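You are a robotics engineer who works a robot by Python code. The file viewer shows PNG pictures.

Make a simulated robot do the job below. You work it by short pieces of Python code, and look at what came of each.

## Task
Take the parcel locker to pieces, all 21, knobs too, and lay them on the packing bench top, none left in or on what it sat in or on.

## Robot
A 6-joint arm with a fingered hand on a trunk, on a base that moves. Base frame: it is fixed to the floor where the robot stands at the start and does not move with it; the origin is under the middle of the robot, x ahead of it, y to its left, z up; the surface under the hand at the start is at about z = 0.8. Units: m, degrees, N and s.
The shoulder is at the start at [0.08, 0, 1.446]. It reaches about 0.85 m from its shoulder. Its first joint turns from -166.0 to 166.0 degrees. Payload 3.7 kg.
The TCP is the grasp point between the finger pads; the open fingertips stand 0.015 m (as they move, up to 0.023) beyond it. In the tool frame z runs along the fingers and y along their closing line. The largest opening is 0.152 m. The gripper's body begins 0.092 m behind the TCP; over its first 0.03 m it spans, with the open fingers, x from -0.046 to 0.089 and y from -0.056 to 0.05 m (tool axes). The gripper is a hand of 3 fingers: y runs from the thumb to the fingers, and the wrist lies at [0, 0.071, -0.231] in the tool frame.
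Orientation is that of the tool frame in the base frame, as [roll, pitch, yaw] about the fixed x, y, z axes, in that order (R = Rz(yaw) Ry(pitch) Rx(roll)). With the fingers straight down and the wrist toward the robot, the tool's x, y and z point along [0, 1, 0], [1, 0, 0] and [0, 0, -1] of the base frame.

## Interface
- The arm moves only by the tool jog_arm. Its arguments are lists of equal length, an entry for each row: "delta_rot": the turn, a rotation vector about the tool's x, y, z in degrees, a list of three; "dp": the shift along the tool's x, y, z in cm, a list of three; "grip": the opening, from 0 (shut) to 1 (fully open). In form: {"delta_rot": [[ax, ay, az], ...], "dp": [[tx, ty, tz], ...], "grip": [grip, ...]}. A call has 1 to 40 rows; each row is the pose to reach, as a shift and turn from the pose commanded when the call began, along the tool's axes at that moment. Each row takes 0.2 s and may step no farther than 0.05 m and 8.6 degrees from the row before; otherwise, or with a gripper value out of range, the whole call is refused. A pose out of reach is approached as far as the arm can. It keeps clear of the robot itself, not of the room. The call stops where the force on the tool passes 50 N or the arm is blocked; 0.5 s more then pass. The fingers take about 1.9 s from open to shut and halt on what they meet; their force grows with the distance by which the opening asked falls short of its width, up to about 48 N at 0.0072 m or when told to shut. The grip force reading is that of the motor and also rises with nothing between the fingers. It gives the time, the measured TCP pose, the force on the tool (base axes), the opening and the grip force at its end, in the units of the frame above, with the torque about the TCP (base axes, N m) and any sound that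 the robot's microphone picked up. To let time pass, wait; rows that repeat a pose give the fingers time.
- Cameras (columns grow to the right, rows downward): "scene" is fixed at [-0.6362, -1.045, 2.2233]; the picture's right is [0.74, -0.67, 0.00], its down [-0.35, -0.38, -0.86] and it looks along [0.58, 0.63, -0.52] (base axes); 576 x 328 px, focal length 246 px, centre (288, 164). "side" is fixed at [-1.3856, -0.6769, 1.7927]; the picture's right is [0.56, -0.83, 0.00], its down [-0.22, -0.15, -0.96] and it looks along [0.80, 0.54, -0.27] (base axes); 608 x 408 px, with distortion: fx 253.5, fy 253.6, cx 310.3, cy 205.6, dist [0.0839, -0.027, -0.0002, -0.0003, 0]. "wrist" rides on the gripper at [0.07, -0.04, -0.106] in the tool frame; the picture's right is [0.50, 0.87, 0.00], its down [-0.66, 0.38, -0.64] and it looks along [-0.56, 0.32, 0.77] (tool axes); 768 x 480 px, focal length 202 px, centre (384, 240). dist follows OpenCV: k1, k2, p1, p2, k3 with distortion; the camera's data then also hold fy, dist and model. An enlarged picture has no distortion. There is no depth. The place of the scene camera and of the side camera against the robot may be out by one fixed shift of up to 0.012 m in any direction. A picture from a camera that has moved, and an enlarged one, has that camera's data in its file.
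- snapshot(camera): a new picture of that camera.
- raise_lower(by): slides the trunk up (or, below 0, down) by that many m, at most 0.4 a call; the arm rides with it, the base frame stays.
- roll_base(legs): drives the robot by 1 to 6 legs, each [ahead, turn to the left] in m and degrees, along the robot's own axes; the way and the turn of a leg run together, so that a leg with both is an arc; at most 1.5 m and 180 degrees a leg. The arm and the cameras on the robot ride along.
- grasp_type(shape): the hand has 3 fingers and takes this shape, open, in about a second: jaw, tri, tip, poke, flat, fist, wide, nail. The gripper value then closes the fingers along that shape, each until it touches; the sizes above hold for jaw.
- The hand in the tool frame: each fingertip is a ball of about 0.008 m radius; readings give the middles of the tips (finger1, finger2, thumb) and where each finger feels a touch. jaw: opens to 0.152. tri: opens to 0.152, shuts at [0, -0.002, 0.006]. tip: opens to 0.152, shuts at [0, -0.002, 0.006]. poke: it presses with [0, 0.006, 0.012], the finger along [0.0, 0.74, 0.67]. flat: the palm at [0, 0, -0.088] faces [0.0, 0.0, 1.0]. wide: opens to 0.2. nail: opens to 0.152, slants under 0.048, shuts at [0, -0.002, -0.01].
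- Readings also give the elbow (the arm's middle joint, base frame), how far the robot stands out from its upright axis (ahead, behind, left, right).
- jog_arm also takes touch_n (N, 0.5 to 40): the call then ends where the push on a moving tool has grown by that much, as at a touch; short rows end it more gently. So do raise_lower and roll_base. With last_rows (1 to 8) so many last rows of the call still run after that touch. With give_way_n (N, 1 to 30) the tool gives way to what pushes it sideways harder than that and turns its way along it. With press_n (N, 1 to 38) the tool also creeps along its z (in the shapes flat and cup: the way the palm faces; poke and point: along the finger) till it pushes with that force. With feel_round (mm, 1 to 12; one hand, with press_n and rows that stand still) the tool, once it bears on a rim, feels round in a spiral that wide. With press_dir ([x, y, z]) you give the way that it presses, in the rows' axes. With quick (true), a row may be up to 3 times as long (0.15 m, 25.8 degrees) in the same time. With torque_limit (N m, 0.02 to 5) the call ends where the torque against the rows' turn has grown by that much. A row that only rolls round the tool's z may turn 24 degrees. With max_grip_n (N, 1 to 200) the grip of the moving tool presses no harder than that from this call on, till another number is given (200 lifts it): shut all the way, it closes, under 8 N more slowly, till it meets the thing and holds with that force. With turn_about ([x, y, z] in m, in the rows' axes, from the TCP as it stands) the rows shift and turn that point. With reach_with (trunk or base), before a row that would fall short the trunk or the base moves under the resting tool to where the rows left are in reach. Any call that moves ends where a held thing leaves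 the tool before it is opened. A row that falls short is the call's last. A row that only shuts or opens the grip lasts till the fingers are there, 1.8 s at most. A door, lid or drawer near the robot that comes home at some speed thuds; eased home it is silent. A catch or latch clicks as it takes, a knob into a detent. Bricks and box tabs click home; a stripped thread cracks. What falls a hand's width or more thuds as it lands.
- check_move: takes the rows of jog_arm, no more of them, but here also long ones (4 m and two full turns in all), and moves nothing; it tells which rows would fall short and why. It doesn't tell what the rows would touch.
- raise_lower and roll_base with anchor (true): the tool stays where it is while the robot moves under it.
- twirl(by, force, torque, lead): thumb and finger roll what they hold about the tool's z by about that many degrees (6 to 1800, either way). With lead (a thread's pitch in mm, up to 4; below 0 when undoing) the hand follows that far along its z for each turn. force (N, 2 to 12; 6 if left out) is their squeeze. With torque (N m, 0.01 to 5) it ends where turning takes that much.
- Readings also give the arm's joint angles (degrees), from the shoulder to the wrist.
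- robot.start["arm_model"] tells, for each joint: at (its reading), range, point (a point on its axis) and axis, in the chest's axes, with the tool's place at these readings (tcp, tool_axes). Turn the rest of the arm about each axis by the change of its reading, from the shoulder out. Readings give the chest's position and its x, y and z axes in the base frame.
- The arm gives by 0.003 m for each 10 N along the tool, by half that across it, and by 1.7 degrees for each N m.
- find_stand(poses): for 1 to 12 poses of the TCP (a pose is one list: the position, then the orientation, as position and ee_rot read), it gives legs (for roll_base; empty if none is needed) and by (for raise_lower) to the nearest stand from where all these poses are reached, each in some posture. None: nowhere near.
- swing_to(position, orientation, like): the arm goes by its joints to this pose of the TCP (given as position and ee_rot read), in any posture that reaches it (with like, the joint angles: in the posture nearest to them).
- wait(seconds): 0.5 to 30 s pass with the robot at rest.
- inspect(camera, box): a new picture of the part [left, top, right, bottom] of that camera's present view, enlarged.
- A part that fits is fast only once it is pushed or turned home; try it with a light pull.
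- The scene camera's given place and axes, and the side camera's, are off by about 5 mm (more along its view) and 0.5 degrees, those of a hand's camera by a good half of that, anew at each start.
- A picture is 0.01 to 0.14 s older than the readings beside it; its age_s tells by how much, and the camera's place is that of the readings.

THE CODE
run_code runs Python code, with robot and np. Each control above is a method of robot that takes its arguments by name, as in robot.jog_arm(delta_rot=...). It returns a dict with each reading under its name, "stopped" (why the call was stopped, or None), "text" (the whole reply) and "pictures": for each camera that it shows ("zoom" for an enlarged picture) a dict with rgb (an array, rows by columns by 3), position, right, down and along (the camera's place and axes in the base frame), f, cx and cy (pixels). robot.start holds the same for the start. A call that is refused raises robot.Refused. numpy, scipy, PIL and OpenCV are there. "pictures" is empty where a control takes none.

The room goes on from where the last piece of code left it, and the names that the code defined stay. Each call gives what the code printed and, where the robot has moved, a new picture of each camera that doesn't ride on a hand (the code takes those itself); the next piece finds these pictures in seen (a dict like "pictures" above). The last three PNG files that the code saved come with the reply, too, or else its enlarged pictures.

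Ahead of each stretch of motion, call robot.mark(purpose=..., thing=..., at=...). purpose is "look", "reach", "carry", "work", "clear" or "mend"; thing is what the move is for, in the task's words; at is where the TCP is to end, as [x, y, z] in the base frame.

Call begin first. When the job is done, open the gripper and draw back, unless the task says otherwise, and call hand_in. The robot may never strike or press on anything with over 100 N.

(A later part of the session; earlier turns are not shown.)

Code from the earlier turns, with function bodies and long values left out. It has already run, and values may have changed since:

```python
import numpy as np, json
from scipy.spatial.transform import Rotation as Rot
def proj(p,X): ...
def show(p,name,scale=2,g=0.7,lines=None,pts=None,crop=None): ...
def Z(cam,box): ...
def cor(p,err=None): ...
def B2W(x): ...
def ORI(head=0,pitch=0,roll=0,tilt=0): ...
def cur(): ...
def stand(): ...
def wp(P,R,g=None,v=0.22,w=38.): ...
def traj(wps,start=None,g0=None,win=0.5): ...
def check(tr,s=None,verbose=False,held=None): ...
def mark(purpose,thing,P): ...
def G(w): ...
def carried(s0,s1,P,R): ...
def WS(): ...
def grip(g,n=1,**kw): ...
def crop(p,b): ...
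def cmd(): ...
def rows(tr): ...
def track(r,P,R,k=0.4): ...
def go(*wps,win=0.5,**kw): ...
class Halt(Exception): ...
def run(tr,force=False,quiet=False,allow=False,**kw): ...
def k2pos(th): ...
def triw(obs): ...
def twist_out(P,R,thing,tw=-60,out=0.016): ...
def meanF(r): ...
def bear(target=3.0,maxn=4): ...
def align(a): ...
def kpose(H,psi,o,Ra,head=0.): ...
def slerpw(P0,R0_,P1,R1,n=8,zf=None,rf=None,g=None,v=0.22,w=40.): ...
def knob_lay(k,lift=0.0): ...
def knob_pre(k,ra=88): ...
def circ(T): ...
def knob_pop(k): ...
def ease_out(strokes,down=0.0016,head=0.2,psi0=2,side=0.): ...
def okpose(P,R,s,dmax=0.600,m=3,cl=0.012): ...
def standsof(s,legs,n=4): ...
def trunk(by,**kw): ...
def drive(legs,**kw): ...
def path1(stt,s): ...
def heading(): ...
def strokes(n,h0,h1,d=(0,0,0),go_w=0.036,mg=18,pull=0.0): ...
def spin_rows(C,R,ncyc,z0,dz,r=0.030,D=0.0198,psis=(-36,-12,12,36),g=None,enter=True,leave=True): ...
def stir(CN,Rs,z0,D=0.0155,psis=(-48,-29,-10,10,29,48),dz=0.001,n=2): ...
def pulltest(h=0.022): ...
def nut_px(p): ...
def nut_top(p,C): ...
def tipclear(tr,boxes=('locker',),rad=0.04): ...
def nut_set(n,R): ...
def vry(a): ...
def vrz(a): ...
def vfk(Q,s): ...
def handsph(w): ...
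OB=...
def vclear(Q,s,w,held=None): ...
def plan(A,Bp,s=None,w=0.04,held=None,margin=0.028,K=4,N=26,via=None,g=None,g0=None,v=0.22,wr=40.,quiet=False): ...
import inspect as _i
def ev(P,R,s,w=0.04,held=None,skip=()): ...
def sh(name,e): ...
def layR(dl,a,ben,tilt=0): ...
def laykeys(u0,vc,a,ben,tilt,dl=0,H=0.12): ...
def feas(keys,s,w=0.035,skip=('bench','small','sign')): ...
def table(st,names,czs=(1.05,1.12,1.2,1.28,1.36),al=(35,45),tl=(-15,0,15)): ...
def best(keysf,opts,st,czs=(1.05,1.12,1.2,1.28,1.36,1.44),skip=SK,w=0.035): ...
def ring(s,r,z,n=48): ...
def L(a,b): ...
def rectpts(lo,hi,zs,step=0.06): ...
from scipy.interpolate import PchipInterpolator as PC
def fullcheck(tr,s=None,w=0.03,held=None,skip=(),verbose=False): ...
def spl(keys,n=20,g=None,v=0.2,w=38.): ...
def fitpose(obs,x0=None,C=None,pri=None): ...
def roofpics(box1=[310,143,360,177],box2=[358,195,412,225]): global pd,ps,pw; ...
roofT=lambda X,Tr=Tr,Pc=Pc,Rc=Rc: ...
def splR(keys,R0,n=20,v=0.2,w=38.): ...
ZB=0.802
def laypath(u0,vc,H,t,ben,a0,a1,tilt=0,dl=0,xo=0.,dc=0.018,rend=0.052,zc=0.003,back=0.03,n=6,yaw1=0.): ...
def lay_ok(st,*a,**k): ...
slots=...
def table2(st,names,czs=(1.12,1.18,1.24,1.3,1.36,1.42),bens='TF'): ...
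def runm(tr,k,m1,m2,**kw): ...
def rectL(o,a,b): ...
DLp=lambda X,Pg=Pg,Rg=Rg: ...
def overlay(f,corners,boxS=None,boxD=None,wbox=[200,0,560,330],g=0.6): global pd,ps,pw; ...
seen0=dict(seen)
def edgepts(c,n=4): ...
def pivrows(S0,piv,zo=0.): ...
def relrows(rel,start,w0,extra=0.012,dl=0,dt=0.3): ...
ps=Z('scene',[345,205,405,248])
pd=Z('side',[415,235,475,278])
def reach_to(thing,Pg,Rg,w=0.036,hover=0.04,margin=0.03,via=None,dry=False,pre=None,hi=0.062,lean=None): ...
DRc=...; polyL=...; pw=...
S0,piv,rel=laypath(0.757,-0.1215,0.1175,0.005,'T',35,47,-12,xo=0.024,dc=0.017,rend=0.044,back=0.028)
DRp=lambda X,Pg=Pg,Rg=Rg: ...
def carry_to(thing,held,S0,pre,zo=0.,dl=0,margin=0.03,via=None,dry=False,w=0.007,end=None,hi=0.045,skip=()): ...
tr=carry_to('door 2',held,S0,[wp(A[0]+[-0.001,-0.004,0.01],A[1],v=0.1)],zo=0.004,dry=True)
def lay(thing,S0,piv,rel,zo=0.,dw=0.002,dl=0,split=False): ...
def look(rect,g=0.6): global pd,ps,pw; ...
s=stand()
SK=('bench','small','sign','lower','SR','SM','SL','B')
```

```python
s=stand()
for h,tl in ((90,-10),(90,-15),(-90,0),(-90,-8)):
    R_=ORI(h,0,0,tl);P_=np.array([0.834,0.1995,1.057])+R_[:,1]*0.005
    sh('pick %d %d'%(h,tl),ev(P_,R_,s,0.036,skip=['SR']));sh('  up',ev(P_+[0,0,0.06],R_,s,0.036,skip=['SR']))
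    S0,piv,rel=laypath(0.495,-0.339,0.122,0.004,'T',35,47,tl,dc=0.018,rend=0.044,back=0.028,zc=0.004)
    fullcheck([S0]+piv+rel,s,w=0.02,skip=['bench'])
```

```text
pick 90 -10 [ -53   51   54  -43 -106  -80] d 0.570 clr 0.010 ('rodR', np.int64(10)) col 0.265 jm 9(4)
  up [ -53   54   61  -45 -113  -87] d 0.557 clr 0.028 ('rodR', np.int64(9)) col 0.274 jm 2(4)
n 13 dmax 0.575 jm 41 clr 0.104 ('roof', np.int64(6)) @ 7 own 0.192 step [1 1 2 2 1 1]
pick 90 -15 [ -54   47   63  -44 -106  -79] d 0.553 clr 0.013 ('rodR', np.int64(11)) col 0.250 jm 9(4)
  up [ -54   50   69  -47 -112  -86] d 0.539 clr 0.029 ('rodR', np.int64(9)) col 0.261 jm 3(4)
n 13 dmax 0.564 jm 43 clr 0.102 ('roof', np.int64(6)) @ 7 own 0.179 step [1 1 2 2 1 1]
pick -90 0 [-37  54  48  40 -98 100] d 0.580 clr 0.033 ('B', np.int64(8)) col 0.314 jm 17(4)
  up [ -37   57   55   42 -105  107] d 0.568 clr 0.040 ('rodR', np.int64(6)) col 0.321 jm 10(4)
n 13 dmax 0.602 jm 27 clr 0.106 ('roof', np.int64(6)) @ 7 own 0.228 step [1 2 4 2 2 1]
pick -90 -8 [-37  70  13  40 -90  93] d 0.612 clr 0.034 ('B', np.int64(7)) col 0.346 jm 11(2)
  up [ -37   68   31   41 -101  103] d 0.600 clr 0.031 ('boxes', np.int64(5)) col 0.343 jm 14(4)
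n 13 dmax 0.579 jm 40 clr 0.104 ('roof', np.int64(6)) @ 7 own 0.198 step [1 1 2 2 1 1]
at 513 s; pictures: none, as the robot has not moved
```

```python
Rg=ORI(90,0,0,-13);Pg=np.array([0.833,0.1995+0.005,1.057]);A=cmd()
r=reach_to('upper right side panel',Pg,Rg,pre=[wp(A[0]+[-0.006,0,0.025],A[1],v=0.12)],hi=0.055,hover=0.038)
def Sc(v,ztop=1.069,H=0.122): return [(0.764,v,ztop),(0.905,v,ztop),(0.905,v,ztop-H),(0.764,v,ztop-H)]
pw=Z('wrist',[170,0,600,340]);show(cor(pw),'a.png',1.6,lines=polyL(Sc(0.1995)))
```

```text
plan cost 1.77 len 0.41 clr 0.021 (d2, sphere 12, at 0) own 0.219 zmax 1.121
n 16 dmax 0.558 jm 1 clr 0.003 ('d2', np.int64(12)) @ 0 own 0.223 step [4 2 5 3 5 6]
rows 19 OK lo [ -54   22   60  -46 -114  -86] hi [-14  50  77  -8 -78 -11] step [4 2 5 3 5 6] dmax 0.558 clr 0.076 h5/bench @ 0
t 517.9 P [0.8302 0.2041 1.0925] z [ 0.223  0.    -0.975] y [-0.001  1.     0.   ] F [ 0.8  0.4 -0.2] M [ 0.   -0.01  0.03] w 0.0364 ff 0.0 q [ -54   50   64  -45 -110  -84] stand [  0.207   0.144 -34.517   1.436] stopped None ["joints allow a turn about the tool's z of: [10.0, -90.0]", 'stops so far: 1, the hardest at 52 N']
at 518 s; pictures: scene, side, a.png
```

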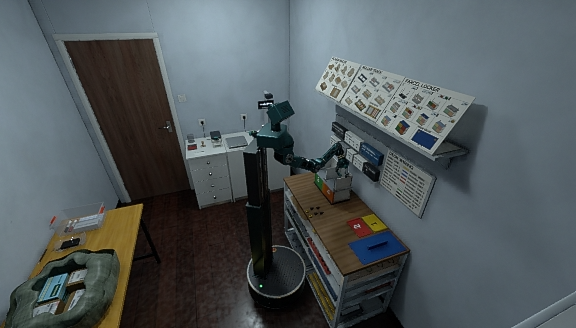

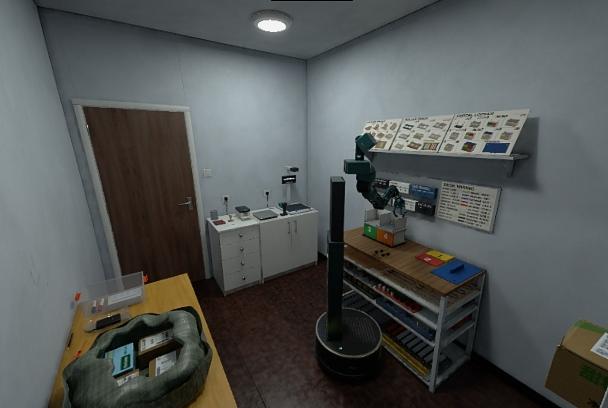

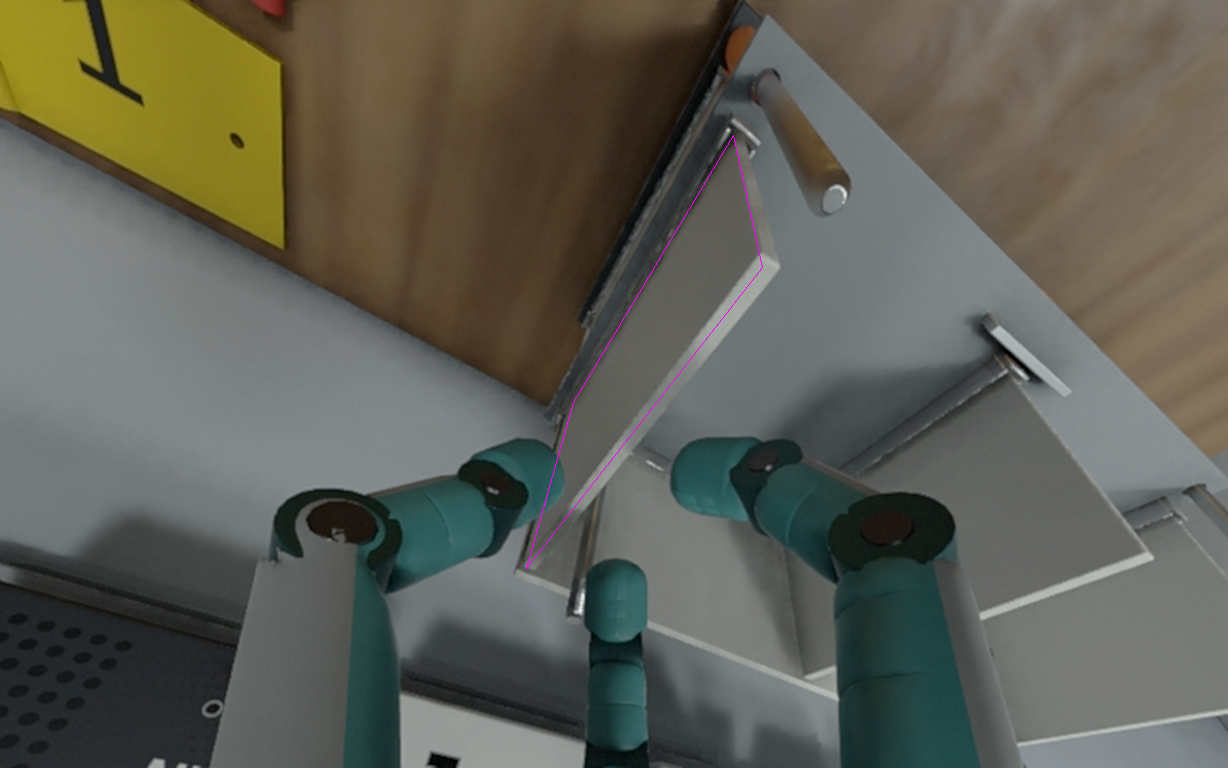

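```python
def Sc(v,ztop=1.069,H=0.122): return [(0.762,v,ztop),(0.906,v,ztop),(0.906,v,ztop-H),(0.762,v,ztop-H)]
def pinch(thing,Pg,Rg,lift,force=36,touch=9):
    go(wp(Pg,Rg,v=0.06,w=20),win=0.3)
    r=grip(0.,3,max_grip_n=force);P,R=cur()
    f=lambda X,P=P,R=R:(np.array(X)-P)@R
    if lift:
        Pc,Rc=cmd();mark('work',thing,P+[0,0,lift])
        r=run(traj([wp(Pc+[0,0,lift],Rc,v=0.025)],start=(Pc,Rc),win=0.2),allow=True,touch_n=touch)
    return f
SRp=pinch('upper right side panel',Pg,Rg,0.024);SRc=Sc(0.1995)
overlay(SRp,SRc)
```

```text
rows 5 OK lo [ -54   48   59  -45 -110  -84] hi [ -54   50   64  -44 -106  -79] step [0 0 2 0 1 1] dmax 0.560 clr 0.043 h0/locker @ 4
t 519.2 P [0.8341 0.2046 1.0562] z [ 0.223  0.    -0.975] y [-0.001  1.     0.   ] F [0.7 0.4 0.2] M [ 0.02 -0.   -0.04] w 0.0364 ff 0.0 q [ -54   48   59  -44 -106  -79] stand [  0.207   0.144 -34.517   1.436] stopped None ["joints allow a turn about the tool's z of: [30.0, -90.0]", 'stops so far: 1, the hardest at 52 N']
t 521.1 P [0.8341 0.2044 1.056 ] z [ 0.223  0.    -0.975] y [-0.001  1.     0.   ] F [ 0.6 -0.2  0.4] M [-0.01 -0.01 -0.02] w 0.0073 ff 35.8 q [ -54   48   59  -44 -106  -79] stand [  0.207   0.144 -34.517   1.436] stopped None ['mean force: [0.1, 0.0, 0.24]', 'touch: [-, [-0.0032, -0.0001, 0.0061], [0.0, -0.0079, 0.006]]', "joints allow a turn about the tool's z of: [30.0, -90.0]", 'stops so far: 1, the hardest at 52 N']
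rows 6 OK lo [ -54   49   59  -44 -109  -82] hi [ -54   50   62  -44 -106  -80] step [0 0 1 0 1 1] dmax 0.560 clr 0.045 h0/locker @ 0
t 522.8 P [0.8331 0.2056 1.0807] z [ 0.223  0.002 -0.975] y [0.    1.    0.002] F [ 0.5 -0.1 -0.8] M [ 0.02 -0.01 -0.03] w 0.0072 ff 36.4 q [ -54   50   62  -44 -109  -82] stand [  0.207   0.144 -34.517   1.436] stopped None ['touch: [-, [-0.0037, -0.0004, 0.0047], [-0.0006, -0.0078, 0.0056]]', "joints allow a turn about the tool's z of: [10.0, -90.0]", 'stops so far: 1, the hardest at 52 N']
at 523 s; pictures: scene, side, a.png, b.png, c.png
```

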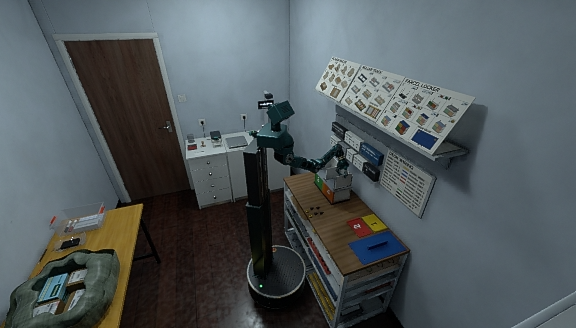

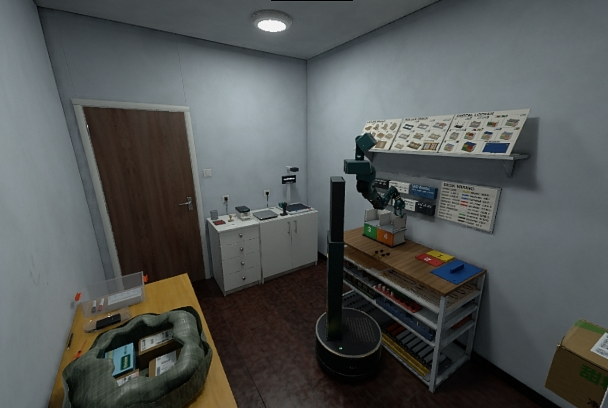

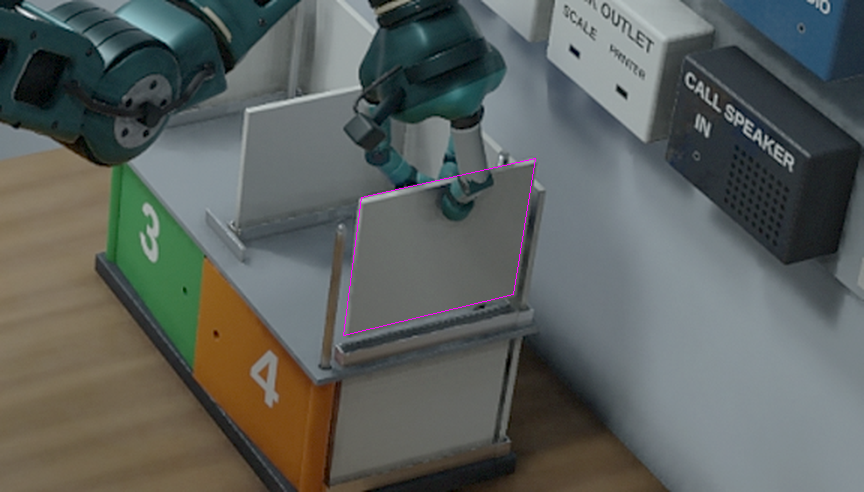

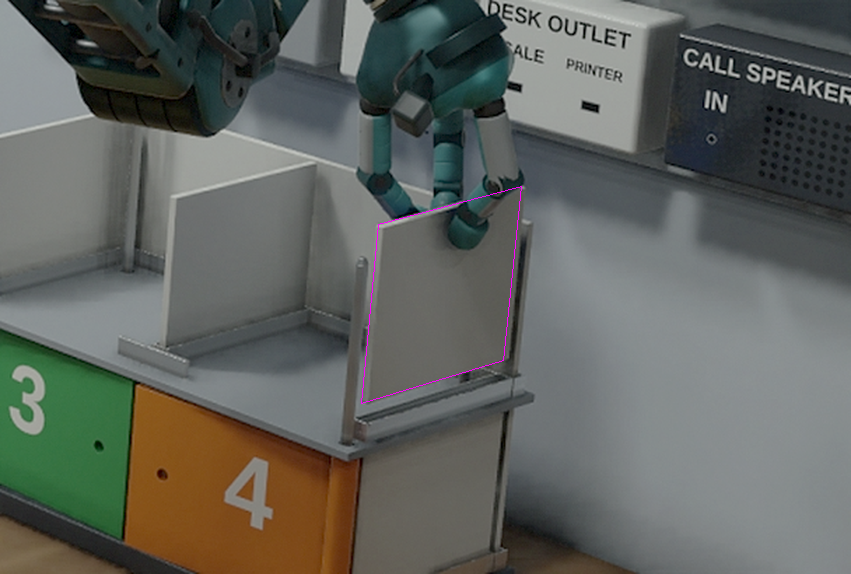

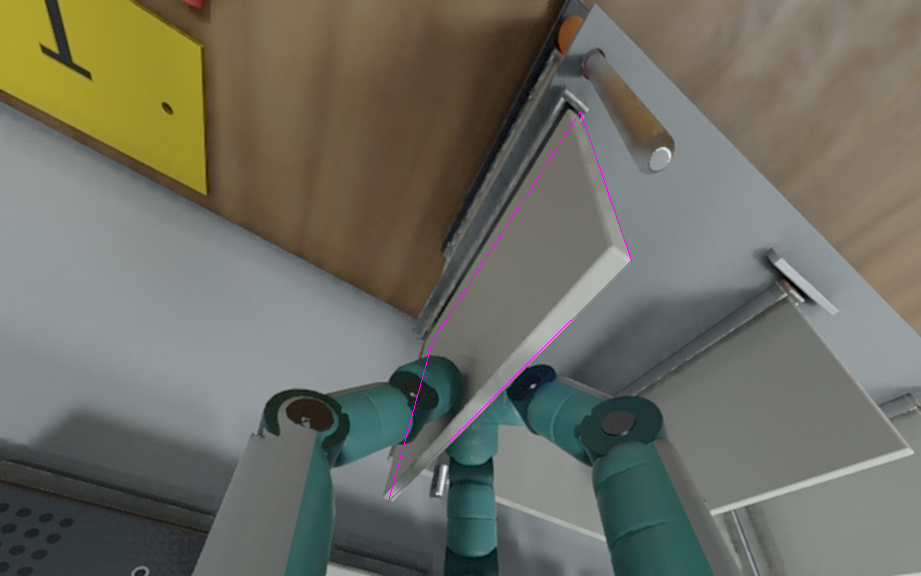

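```python
OB.pop('SR');held=SRp(edgepts(SRc));A=cmd()
S0,piv,rel=laypath(0.498,-0.337,0.122,0.005,'T',35,47,-13,dc=0.0185,rend=0.044,back=0.028,zc=0.0045)
print(np.round(S0[0]+SRp(SRc)@S0[1].T,4))
pre=[wp(A[0]+[-0.001,-0.02,0.004],A[1],v=0.1),wp(A[0]+[-0.004,-0.045,0.006],A[1],v=0.18)]
r=carry_to('upper right side panel',held,S0,pre,end=piv[-1][0])
overlay(SRp,SRc)
```

```text
[[ 0.5203 -0.2635  0.8727]
 [ 0.52   -0.4075  0.8727]
 [ 0.6199 -0.4077  0.8027]
 [ 0.6202 -0.2637  0.8027]]
plan cost 3.10 len 0.61 clr 0.033 (lower, sphere 15, at 0) own 0.135 zmax 1.087
n 17 dmax 0.537 jm 4 clr 0.025 ('lower', np.int64(15)) @ 0 own 0.135 step [6 4 6 4 4 2]
rows 23 OK lo [ -53   15   63  -45 -111  -88] hi [ 39  49  96  11 -70 -66] step [6 4 6 4 4 2] dmax 0.553 clr 0.068 h0/locker @ 0
t 528.1 P [ 0.5336 -0.3374  0.8735] z [ 0.795 -0.225 -0.563] y [0.578 0.001 0.816] F [-0.1  0.8 -0.8] M [0.02 0.03 0.02] w 0.0073 ff 35.7 q [ 38  19  64  11 -70 -66] stand [  0.207   0.144 -34.517   1.436] stopped None ['touch: [-, -, [0.0001, -0.0082, 0.0056]]', "joints allow a turn about the tool's z of: [60.0, -70.0]", 'stops so far: 1, the hardest at 52 N']
at 528 s; pictures: scene, side, a.png, b.png, c.png
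```

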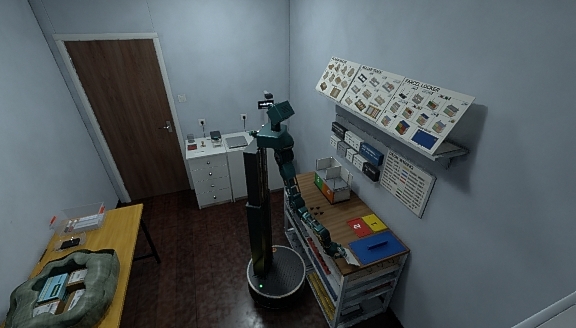

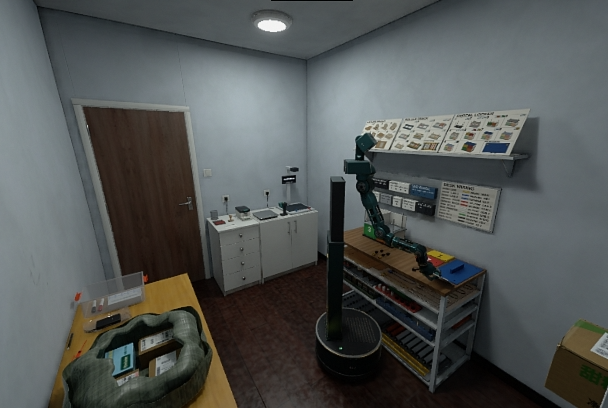

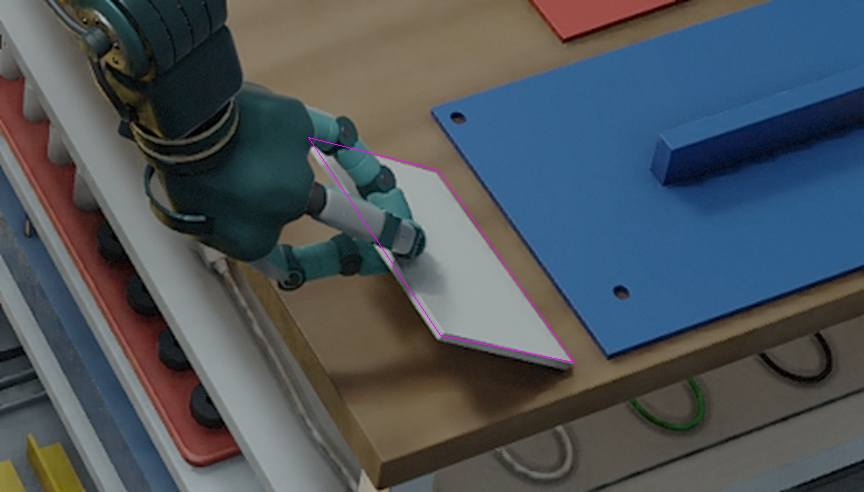

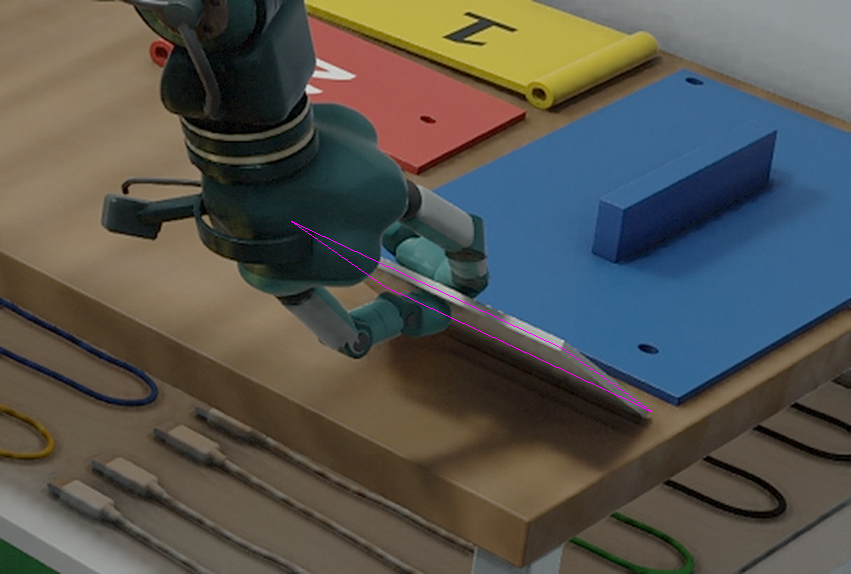

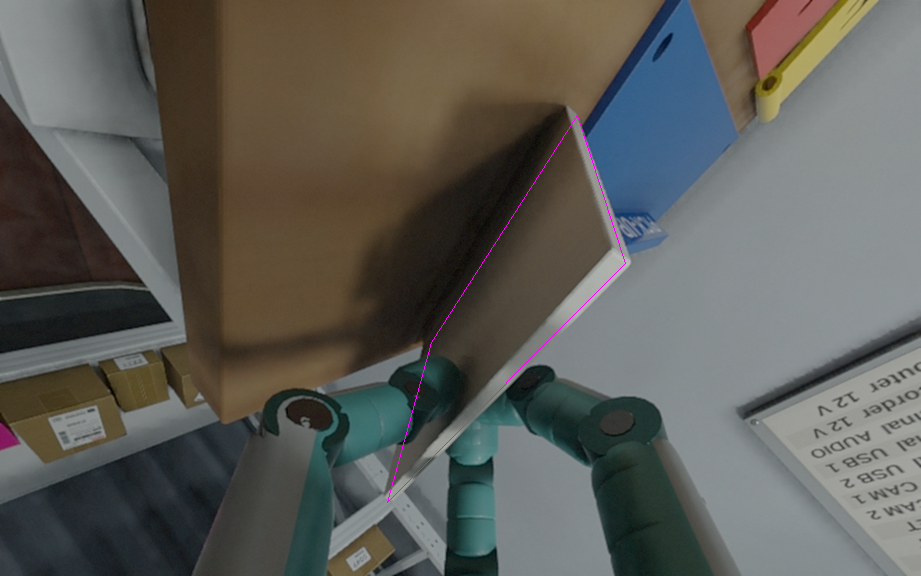

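```python
src=_i.getsource(laypath).replace('n=6,yaw1=0.)','n=6,yaw1=0.,ex=0.0045)').replace('r=r0/np.cos(rho)','r=r0/np.cos(rho)+ex*(0.25*(k>0)+0.75*k*k)')
exec(src);LAYSRC=src
S0,piv,rel=laypath(0.498,-0.337,0.122,0.005,'T',35,47,-13,dc=0.0185,rend=0.042,back=0.028,zc=0.0045)
print([round(p[2],4) for p in piv+rel])
r=lay('upper right side panel',S0,piv,rel,dw=0.)
look((0.498,0.62,-0.409,-0.265))
```

```text
[np.float64(0.0106), np.float64(0.0115), np.float64(0.0132), np.float64(0.0155), np.float64(0.0187), np.float64(0.0227), np.float64(0.0303), np.float64(0.0378), np.float64(0.0454), np.float64(0.0529), np.float64(0.0605), np.float64(0.068)]
rows 9 OK lo [ 35  19  57  -1 -69 -65] hi [ 38  22  63  10 -68 -60] step [1 1 1 1 0 1] dmax 0.565 clr 0.065 h0/bench @ 8
t 530.4 P [ 0.5202 -0.336   0.8341] z [ 0.672 -0.224 -0.706] y [ 0.725 -0.001  0.689] F [0.3 0.  0.3] M [ 0.01  0.   -0.01] w 0.0254 ff 16.4 q [ 35  22  57  -1 -68 -61] stand [  0.207   0.144 -34.517   1.436] stopped None ['touch: [-, -, [-0.0011, -0.0191, -0.0063]]', "joints allow a turn about the tool's z of: [50.0, -70.0]", 'stops so far: 1, the hardest at 52 N']
: [[0.0187, 0.0111, 0.0069], [-0.0163, 0.0086, 0.0058], [0.0008, -0.0211, 0.0057]]
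touch: [-, -, [-0.0011, -0.0191, -0.0063]]

rows 9 OK lo [ 34  20  57  -2 -73 -62] hi [ 36  22  63  -1 -69 -60] step [0 0 1 0 1 0] dmax 0.565 clr 0.065 h0/bench @ 0
t 532.6 P [ 0.5101 -0.335   0.851 ] z [ 0.665 -0.225 -0.712] y [0.731 0.003 0.682] F [ 0.8 -0.9  0.4] M [-0.01 -0.03 -0.01] w 0.0667 ff 0.0 q [ 36  20  63  -1 -73 -62] stand [  0.207   0.144 -34.517   1.436] stopped None ["joints allow a turn about the tool's z of: [70.0, -80.0]", 'stops so far: 1, the hardest at 52 N']
at 533 s; pictures: scene, side, a.png, b.png, c.png
```

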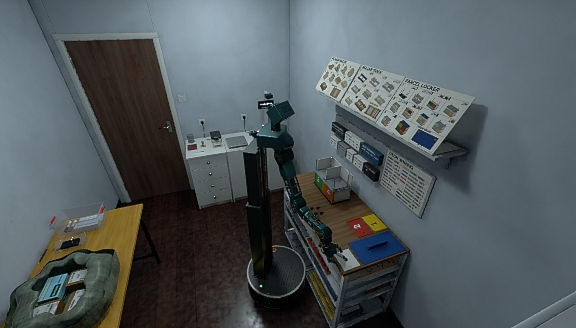

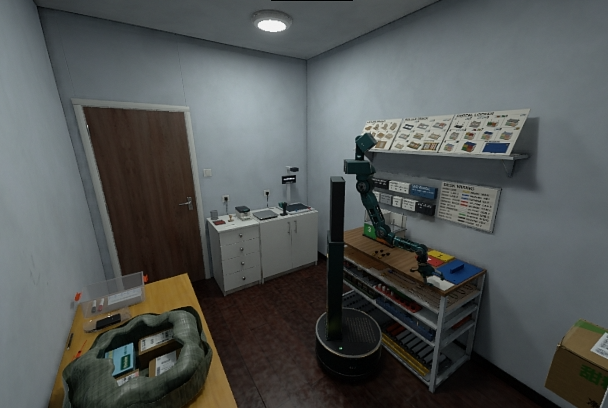

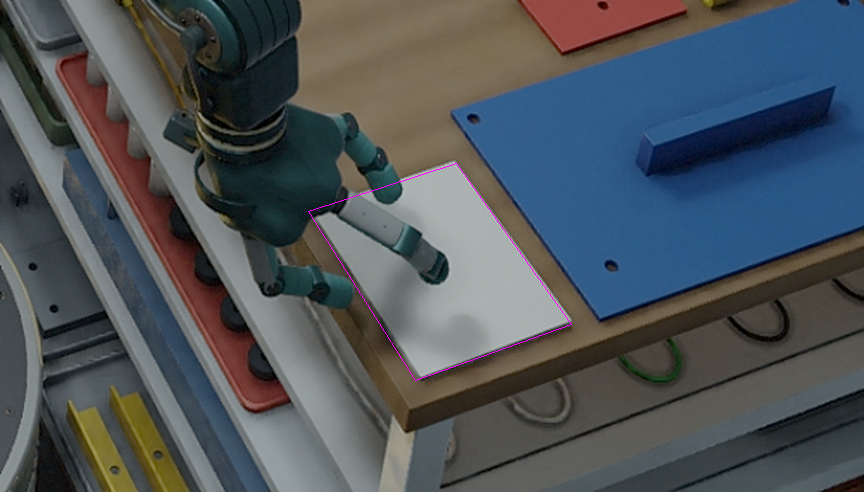

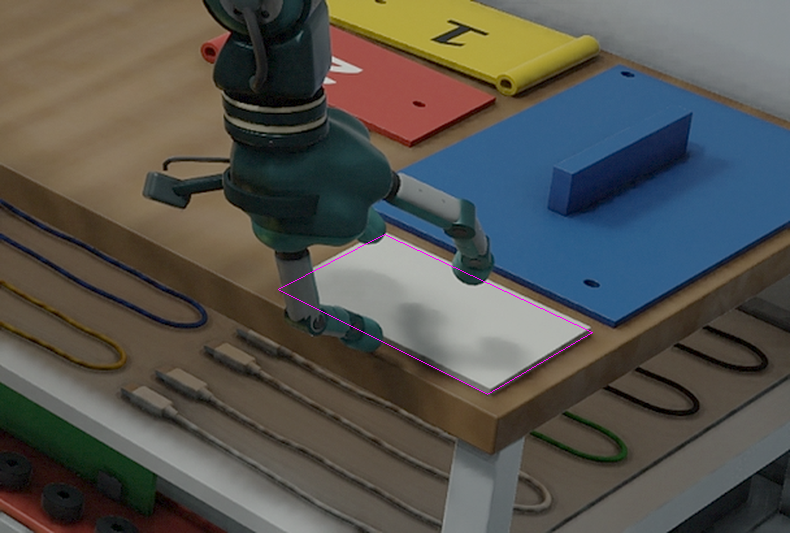

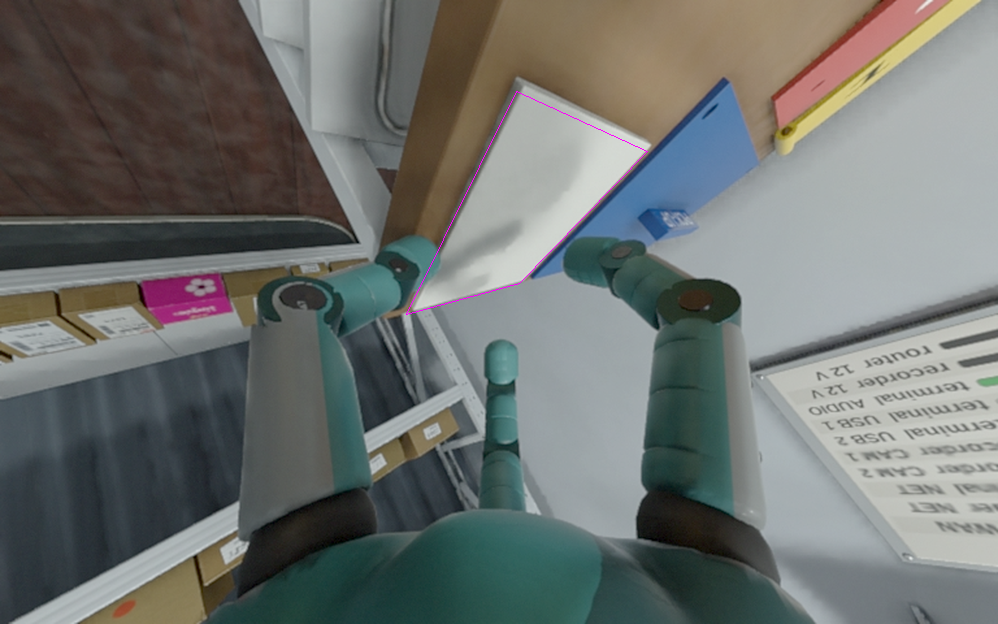

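```python
OB['s1']=([0.498,-0.409,0.8],[0.62,-0.263,0.808])
s=stand();A=cmd();Pup=A[0]+[-0.004,0,0.05]
s1=(s[0],s[1],28.,s[3])
for k in np.linspace(0,1,6):
    sk=(s[0],s[1],s[2]+k*(28-s[2]),s[3]);P_,R_=carried(s,sk,Pup,A[1]);sh(str(np.round(P_,3)),ev(P_,R_,sk,0.067))
for h,tl in ((90,-12),(90,-16),(-90,0)):
    R_=ORI(h,0,0,tl);P_=np.array([0.834,0.367,1.057])+R_[:,1]*0.005
    sh('pick %d %d'%(h,tl),ev(P_,R_,s1,0.036,skip=['SM']));sh('  up',ev(P_+[0,0,0.055],R_,s1,0.036,skip=['SM']));sh('  out',ev(P_+[-0.1,0,0.026],R_,s1,0.036,skip=['SM']))
    S0,piv,rel=laypath(0.498,0.016,0.122,0.005,'T',35,47,tl,dc=0.0185,rend=0.042,back=0.028,zc=0.0045)
    fullcheck([S0]+piv+rel,s1,w=0.02,skip=['bench'])
```

```text
[ 0.506 -0.335  0.9  ] [ 36  18  77  -1 -85 -62] d 0.517 clr 0.053 ('s1', np.int64(12)) col 0.183 jm 30(4)
[ 0.603 -0.259  0.9  ] [ 36  18  77  -1 -85 -62] d 0.517 clr 0.050 ('s1', np.int64(12)) col 0.183 jm 30(4)
[ 0.68  -0.164  0.9  ] [ 36  18  77  -1 -85 -62] d 0.517 clr 0.055 ('bench', np.int64(12)) col 0.183 jm 30(4)
[ 0.736 -0.054  0.9  ] [ 36  18  77  -1 -85 -62] d 0.517 clr 0.052 ('d2', np.int64(12)) col 0.183 jm 30(4)
[0.766 0.065 0.9  ] [ 36  18  77  -1 -85 -62] d 0.517 clr 0.055 ('bench', np.int64(12)) col 0.183 jm 30(4)
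[0.77  0.188 0.9  ] [ 36  18  77  -1 -85 -62] d 0.517 clr -0.032 ('lower', np.int64(6)) col 0.183 jm 30(4)
pick 90 -12 [   1   58   39  -42 -104  -67] d 0.592 clr 0.034 ('B', np.int64(11)) col 0.378 jm 11(4)
  up [   1   60   48  -44 -112  -74] d 0.580 clr 0.055 ('B', np.int64(9)) col 0.382 jm 3(4)
  out [  -5   40   83  -51 -126  -83] d 0.501 clr 0.105 ('lower', np.int64(6)) col 0.315 jm -11(4)
n 13 dmax 0.430 jm 34 clr 0.045 ('small', np.int64(8)) @ 6 own 0.040 step [1 1 1 2 1 1]
pick 90 -16 [   0   53   48  -44 -105  -67] d 0.580 clr 0.036 ('B', np.int64(11)) col 0.365 jm 10(4)
  up [   0   56   56  -46 -112  -74] d 0.567 clr 0.057 ('B', np.int64(9)) col 0.371 jm 3(4)
  out [  -6   38   87  -52 -124  -81] d 0.490 clr 0.104 ('lower', np.int64(6)) col 0.305 jm -9(4)
n 13 dmax 0.429 jm 36 clr 0.042 ('small', np.int64(7)) @ 6 own 0.031 step [1 1 1 2 2 1]
pick -90 0 [ 17  56  44  39 -91 105] d 0.587 clr 0.027 ('B', np.int64(8)) col 0.361 jm 24(4)
  up [ 17  59  51  40 -98 111] d 0.575 clr 0.046 ('boxes', np.int64(5)) col 0.366 jm 17(4)
  out [  14   38   88   41 -109  124] d 0.485 clr 0.109 ('lower', np.int64(12)) col 0.300 jm 6(4)
n 13 dmax 0.441 jm 26 clr 0.052 ('small', np.int64(8)) @ 6 own 0.061 step [1 1 1 2 1 2]
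at 533 s; pictures: none, as the robot has not moved
```

```python
Rg=ORI(-90,0,0,4);Pg=np.array([0.834,0.367,1.057])+Rg[:,1]*0.005
Hh=(np.array([0.785,0.345,1.125]),ORI(-86,0,0,8))
H0=carried(s1,s,*Hh)
for k in np.linspace(0,1,8):
    sk=(s[0],s[1],s[2]+k*(28-s[2]),s[3]);P_,R_=carried(s,sk,*H0);sh(str(np.round(P_,3)),ev(P_,R_,sk,0.036))
pre=[wp(A[0]+[-0.006,0,0.03],A[1],v=0.12)]
wps=plan((pre[0][0],pre[0][1]),H0,w=0.05,g=G(0.036))
tr=traj(pre+wps,start=A);fullcheck(tr[2:],w=0.05);check(tr)
```

```text
[ 0.652 -0.276  1.125] [  17   44   85   42 -110  115] d 0.496 clr 0.267 ('poster', np.int64(5)) col 0.322 jm 5(4)
[ 0.712 -0.202  1.125] [  17   44   85   42 -110  115] d 0.496 clr 0.204 ('poster', np.int64(5)) col 0.322 jm 5(4)
[ 0.759 -0.12   1.125] [  17   44   85   42 -110  115] d 0.496 clr 0.155 ('poster', np.int64(5)) col 0.322 jm 5(4)
[ 0.794 -0.031  1.125] [  17   44   85   42 -110  115] d 0.496 clr 0.092 ('boxes', np.int64(5)) col 0.322 jm 5(4)
[0.813 0.063 1.125] [  17   44   85   42 -110  115] d 0.496 clr 0.071 ('boxes', np.int64(5)) col 0.322 jm 5(4)
[0.819 0.158 1.125] [  17   44   85   42 -110  115] d 0.496 clr 0.064 ('rodR', np.int64(12)) col 0.322 jm 5(4)
[0.809 0.253 1.125] [  17   44   85   42 -110  115] d 0.496 clr 0.054 ('rodFR', np.int64(9)) col 0.322 jm 5(4)
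[0.785 0.345 1.125] [  17   44   85   42 -110  115] d 0.496 clr 0.041 ('SM', np.int64(12)) col 0.322 jm 5(4)
plan cost 2.06 len 0.30 clr 0.039 (s1, sphere 12, at 0) own 0.183 zmax 1.125
n 22 dmax 0.529 jm 4 clr 0.038 ('s1', np.int64(12)) @ 0 own 0.185 step [1 2 2 3 4 9]
rows 24 OK lo [  17   19   65   -1 -111  -62] hi [ 36  44  88  42 -75 115] step [1 2 4 3 5 9] dmax 0.547 clr 0.089 h0/bench @ 0
at 533 s; pictures: none, as the robot has not moved
```

```python
mark('reach','upper divider panel',Pg)
run(tr,quiet=True)
drive([[0,28-stand()[2]]])
A=cmd()
go(wp(Pg+[-0.012,0,0.05],Rg,v=0.12),wp(Pg+[-0.001,0,0.038],Rg,v=0.08),win=0.4)
pw=Z('wrist',[170,0,600,340]);show(cor(pw),'a.png',1.6,lines=polyL(Sc(0.367))+polyL(Sc(0.537)))
```

```text
rows 24 OK lo [  17   19   65   -1 -111  -62] hi [ 36  44  88  42 -75 115] step [1 2 4 3 5 9] dmax 0.547 clr 0.089 h0/bench @ 0
t 541.0 P [0.7877 0.3434 1.1226] z [ 0.139  0.007 -0.99 ] y [ 0.065 -0.998  0.002] F [0.6 0.3 0.1] M [ 0.03  0.02 -0.01] w 0.0355 ff 0.2 q [  17   44   84   41 -109  115] stand [ 0.209  0.143 27.878  1.436] stopped None ['stops so far: 1, the hardest at 52 N']
rows 5 OK lo [  16   45   59   39 -108  110] hi [ 17  53  82  41 -97 115] step [0 3 9 1 4 2] dmax 0.560 clr 0.056 h5/boxes @ 4
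t 542.4 P [0.8329 0.3617 1.0967] z [ 0.07   0.002 -0.998] y [ 0.001 -1.    -0.002] F [ 0.2 -0.9 -0.6] M [-0.01 -0.02  0.02] w 0.0355 ff 0.0 q [ 16  53  59  39 -97 110] stand [ 0.209  0.144 27.832  1.436] stopped None ["joints allow a turn about the tool's z of: [60.0, -40.0]", 'stops so far: 1, the hardest at 52 N']
at 542 s; pictures: scene, side, a.png
```

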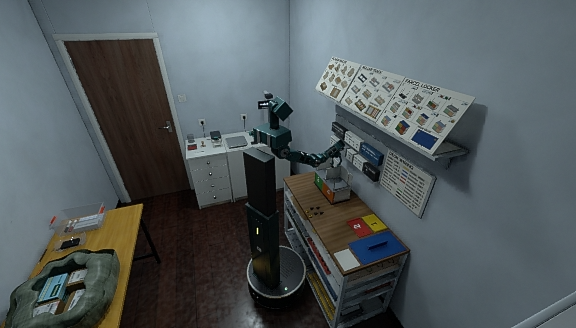

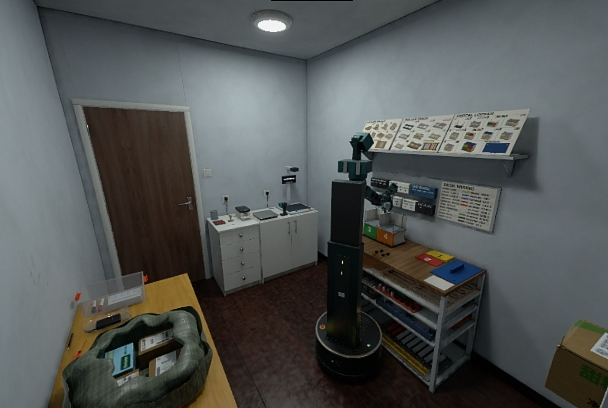

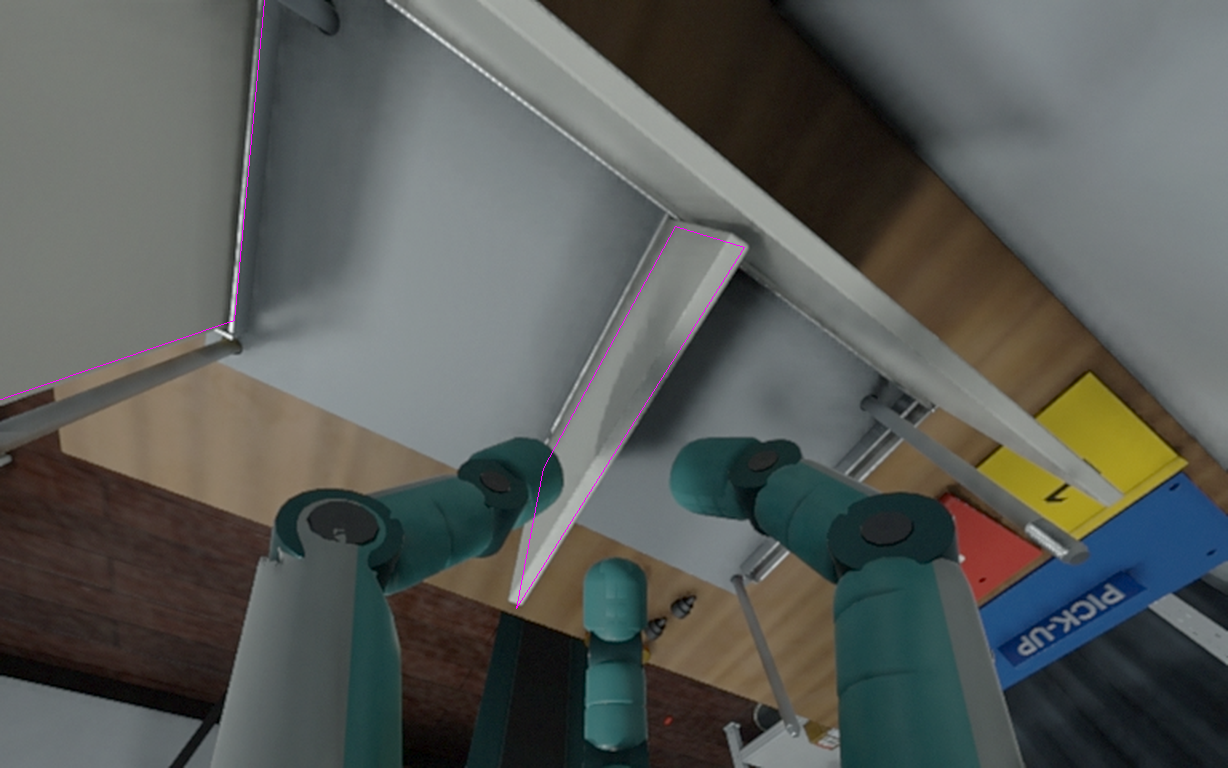

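```python
Pg=np.array([0.834,0.3635,1.057])
SMp=pinch('upper divider panel',Pg,Rg,0.026);SMc=Sc(0.3685)
OB.pop('SM');held=SMp(edgepts(SMc));A=cmd()
S0,piv,rel=laypath(0.498,0.016,0.122,0.005,'T',35,47,4,dc=0.018,rend=0.042,back=0.028,zc=0.0045)
print(np.round(S0[0]+SMp(SMc)@S0[1].T,4))
pre=[wp(A[0]+[-0.02,0,0.004],A[1],v=0.1),wp(A[0]+[-0.06,-0.004,0.006],A[1],v=0.18)]
tr=carry_to('upper divider panel',held,S0,pre,dry=True);check(tr,verbose=True)
overlay(SMp,SMc)
```

```text
rows 5 OK lo [ 16  51  54  38 -97 106] hi [ 16  53  59  39 -92 110] step [0 0 2 0 2 1] dmax 0.570 clr 0.046 h0/locker @ 4
t 543.6 P [0.8346 0.3629 1.057 ] z [ 0.07   0.    -0.998] y [ 0.003 -1.     0.   ] F [0.8 0.2 0.2] M [-0.05 -0.    0.  ] w 0.0355 ff 0.0 q [ 16  52  54  38 -92 106] stand [ 0.209  0.144 27.837  1.436] stopped None ["joints allow a turn about the tool's z of: [60.0, -30.0]", 'stops so far: 1, the hardest at 52 N']
t 545.5 P [0.8346 0.3629 1.0569] z [ 0.07   0.002 -0.998] y [ 0.001 -1.    -0.002] F [ 0.7 -0.5  0. ] M [-0.02  0.01  0.01] w 0.007 ff 36.2 q [ 16  52  54  38 -92 106] stand [ 0.209  0.144 27.837  1.436] stopped None ['mean force: [0.13, -0.13, -0.22]', 'touch: [[0.0033, 0.0005, 0.0051], -, [0.0009, -0.0078, 0.0065]]', "joints allow a turn about the tool's z of: [60.0, -30.0]", 'stops so far: 1, the hardest at 52 N']
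rows 7 OK lo [ 16  51  54  38 -95 106] hi [ 16  53  57  38 -92 109] step [0 0 1 0 1 0] dmax 0.569 clr 0.048 h0/locker @ 0
t 547.2 P [0.8331 0.3642 1.0831] z [ 0.071  0.002 -0.997] y [ 0.001 -1.    -0.002] F [ 0.6 -0.1  0. ] M [-0.01 -0.05 -0.02] w 0.0072 ff 36.3 q [ 16  53  57  38 -95 109] stand [ 0.209  0.144 27.837  1.436] stopped None ['touch: [-, -, [0.0002, -0.0076, 0.0058]]', "joints allow a turn about the tool's z of: [60.0, -30.0]", 'stops so far: 1, the hardest at 52 N']
[[ 0.5199 -0.057   0.8719]
 [ 0.52    0.087   0.872 ]
 [ 0.6201  0.087   0.8022]
 [ 0.62   -0.057   0.8021]]
plan cost 21.38 len 0.71 clr 0.001 (B, sphere 28, at 3) own 0.064 zmax 1.136
n 25 dmax 0.522 jm 11 clr -0.005 ('B', np.int64(27)) @ 3 own 0.063 step [ 8  4  9  8  3 15]
[0.83  0.364 1.084] [ 16  52  60  38 -96 110] 0.559 0.059 h5/boxes
[0.816 0.363 1.086] [ 16  49  66  39 -99 112] 0.546 0.073 h5/boxes
[0.796 0.36  1.09 ] [  16   45   75   40 -102  115] 0.522 0.079 h0/locker
[0.787 0.349 1.1  ] [  18   41   84   42 -104  116] 0.498 0.089 h0/locker
[0.796 0.33  1.116] [  21   39   90   45 -104  113] 0.480 0.102 h1/locker
[0.81  0.304 1.129] [  25   38   94   47 -103  108] 0.466 0.110 h1/locker
[0.823 0.272 1.134] [  28   36   97   47 -101  101] 0.454 0.111 h1/locker
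[0.833 0.238 1.132] [  31   33  100   45 -100   94] 0.445 0.104 h0/locker
[0.839 0.204 1.126] [ 33  31 102  41 -99  86] 0.438 0.091 h0/locker
[0.84  0.172 1.117] [ 34  29 103  36 -98  79] 0.434 0.075 h0/locker
[0.839 0.142 1.107] [ 36  26 104  30 -97  72] 0.431 0.059 h0/locker
[0.834 0.114 1.096] [ 36  24 105  25 -96  65] 0.429 0.046 h0/locker
[0.827 0.09  1.086] [ 37  22 105  19 -96  58] 0.428 0.039 h0/locker
[0.818 0.068 1.075] [ 38  20 105  14 -95  52] 0.427 0.038 h0/locker
[0.807 0.048 1.065] [ 38  18 105   8 -95  46] 0.426 0.033 h5/locker
[0.795 0.031 1.055] [ 39  16 105   3 -94  39] 0.426 0.019 h5/locker
[0.781 0.016 1.044] [ 39  13 106  -2 -94  33] 0.425 0.022 h5/locker
[0.764 0.003 1.034] [ 40  11 106  -7 -94  27] 0.423 0.037 h5/locker
[ 0.743 -0.008  1.022] [ 41   8 107 -11 -94  20] 0.418 0.060 h5/locker
[ 0.718 -0.014  1.009] [ 44   5 110 -11 -95  13] 0.408 0.088 h5/locker
[ 0.692 -0.013  0.998] [ 48   2 114  -7 -97   7] 0.394 0.101 elbow/column
[ 0.67  -0.007  0.99 ] [ 54  -1 117   0 -99   1] 0.382 0.087 elbow/column
[ 0.645 -0.003  0.98 ] [  61   -4  118    8 -100   -8] 0.375 0.075 elbow/column
[ 0.614 -0.001  0.965] [ 69  -8 118  13 -99 -20] 0.375 0.066 elbow/column
[0.581 0.002 0.947] [ 78 -11 117  15 -98 -35] 0.380 0.063 elbow/column
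[0.549 0.008 0.93 ] [ 85 -14 116  16 -96 -50] 0.385 0.066 elbow/column
[0.531 0.013 0.912] [ 88 -15 114  15 -94 -60] 0.395 0.068 elbow/column
[0.528 0.015 0.895] [ 89 -15 110  15 -90 -63] 0.408 0.069 elbow/column
[0.531 0.016 0.881] [ 88 -15 107  14 -87 -63] 0.421 0.068 elbow/column
[0.533 0.016 0.875] [ 88 -15 105  14 -86 -63] 0.427 0.068 elbow/column
[0.533 0.016 0.873] [ 88 -14 105  14 -85 -63] 0.429 0.068 elbow/column
rows 31 OK lo [  16  -15   60  -11 -104  -63] hi [ 89  52 118  47 -85 116] step [ 8  4 10  8  4 15] dmax 0.559 clr 0.019 h5/locker @ 15
at 547 s; pictures: scene, side, a.png, b.png, c.png
```

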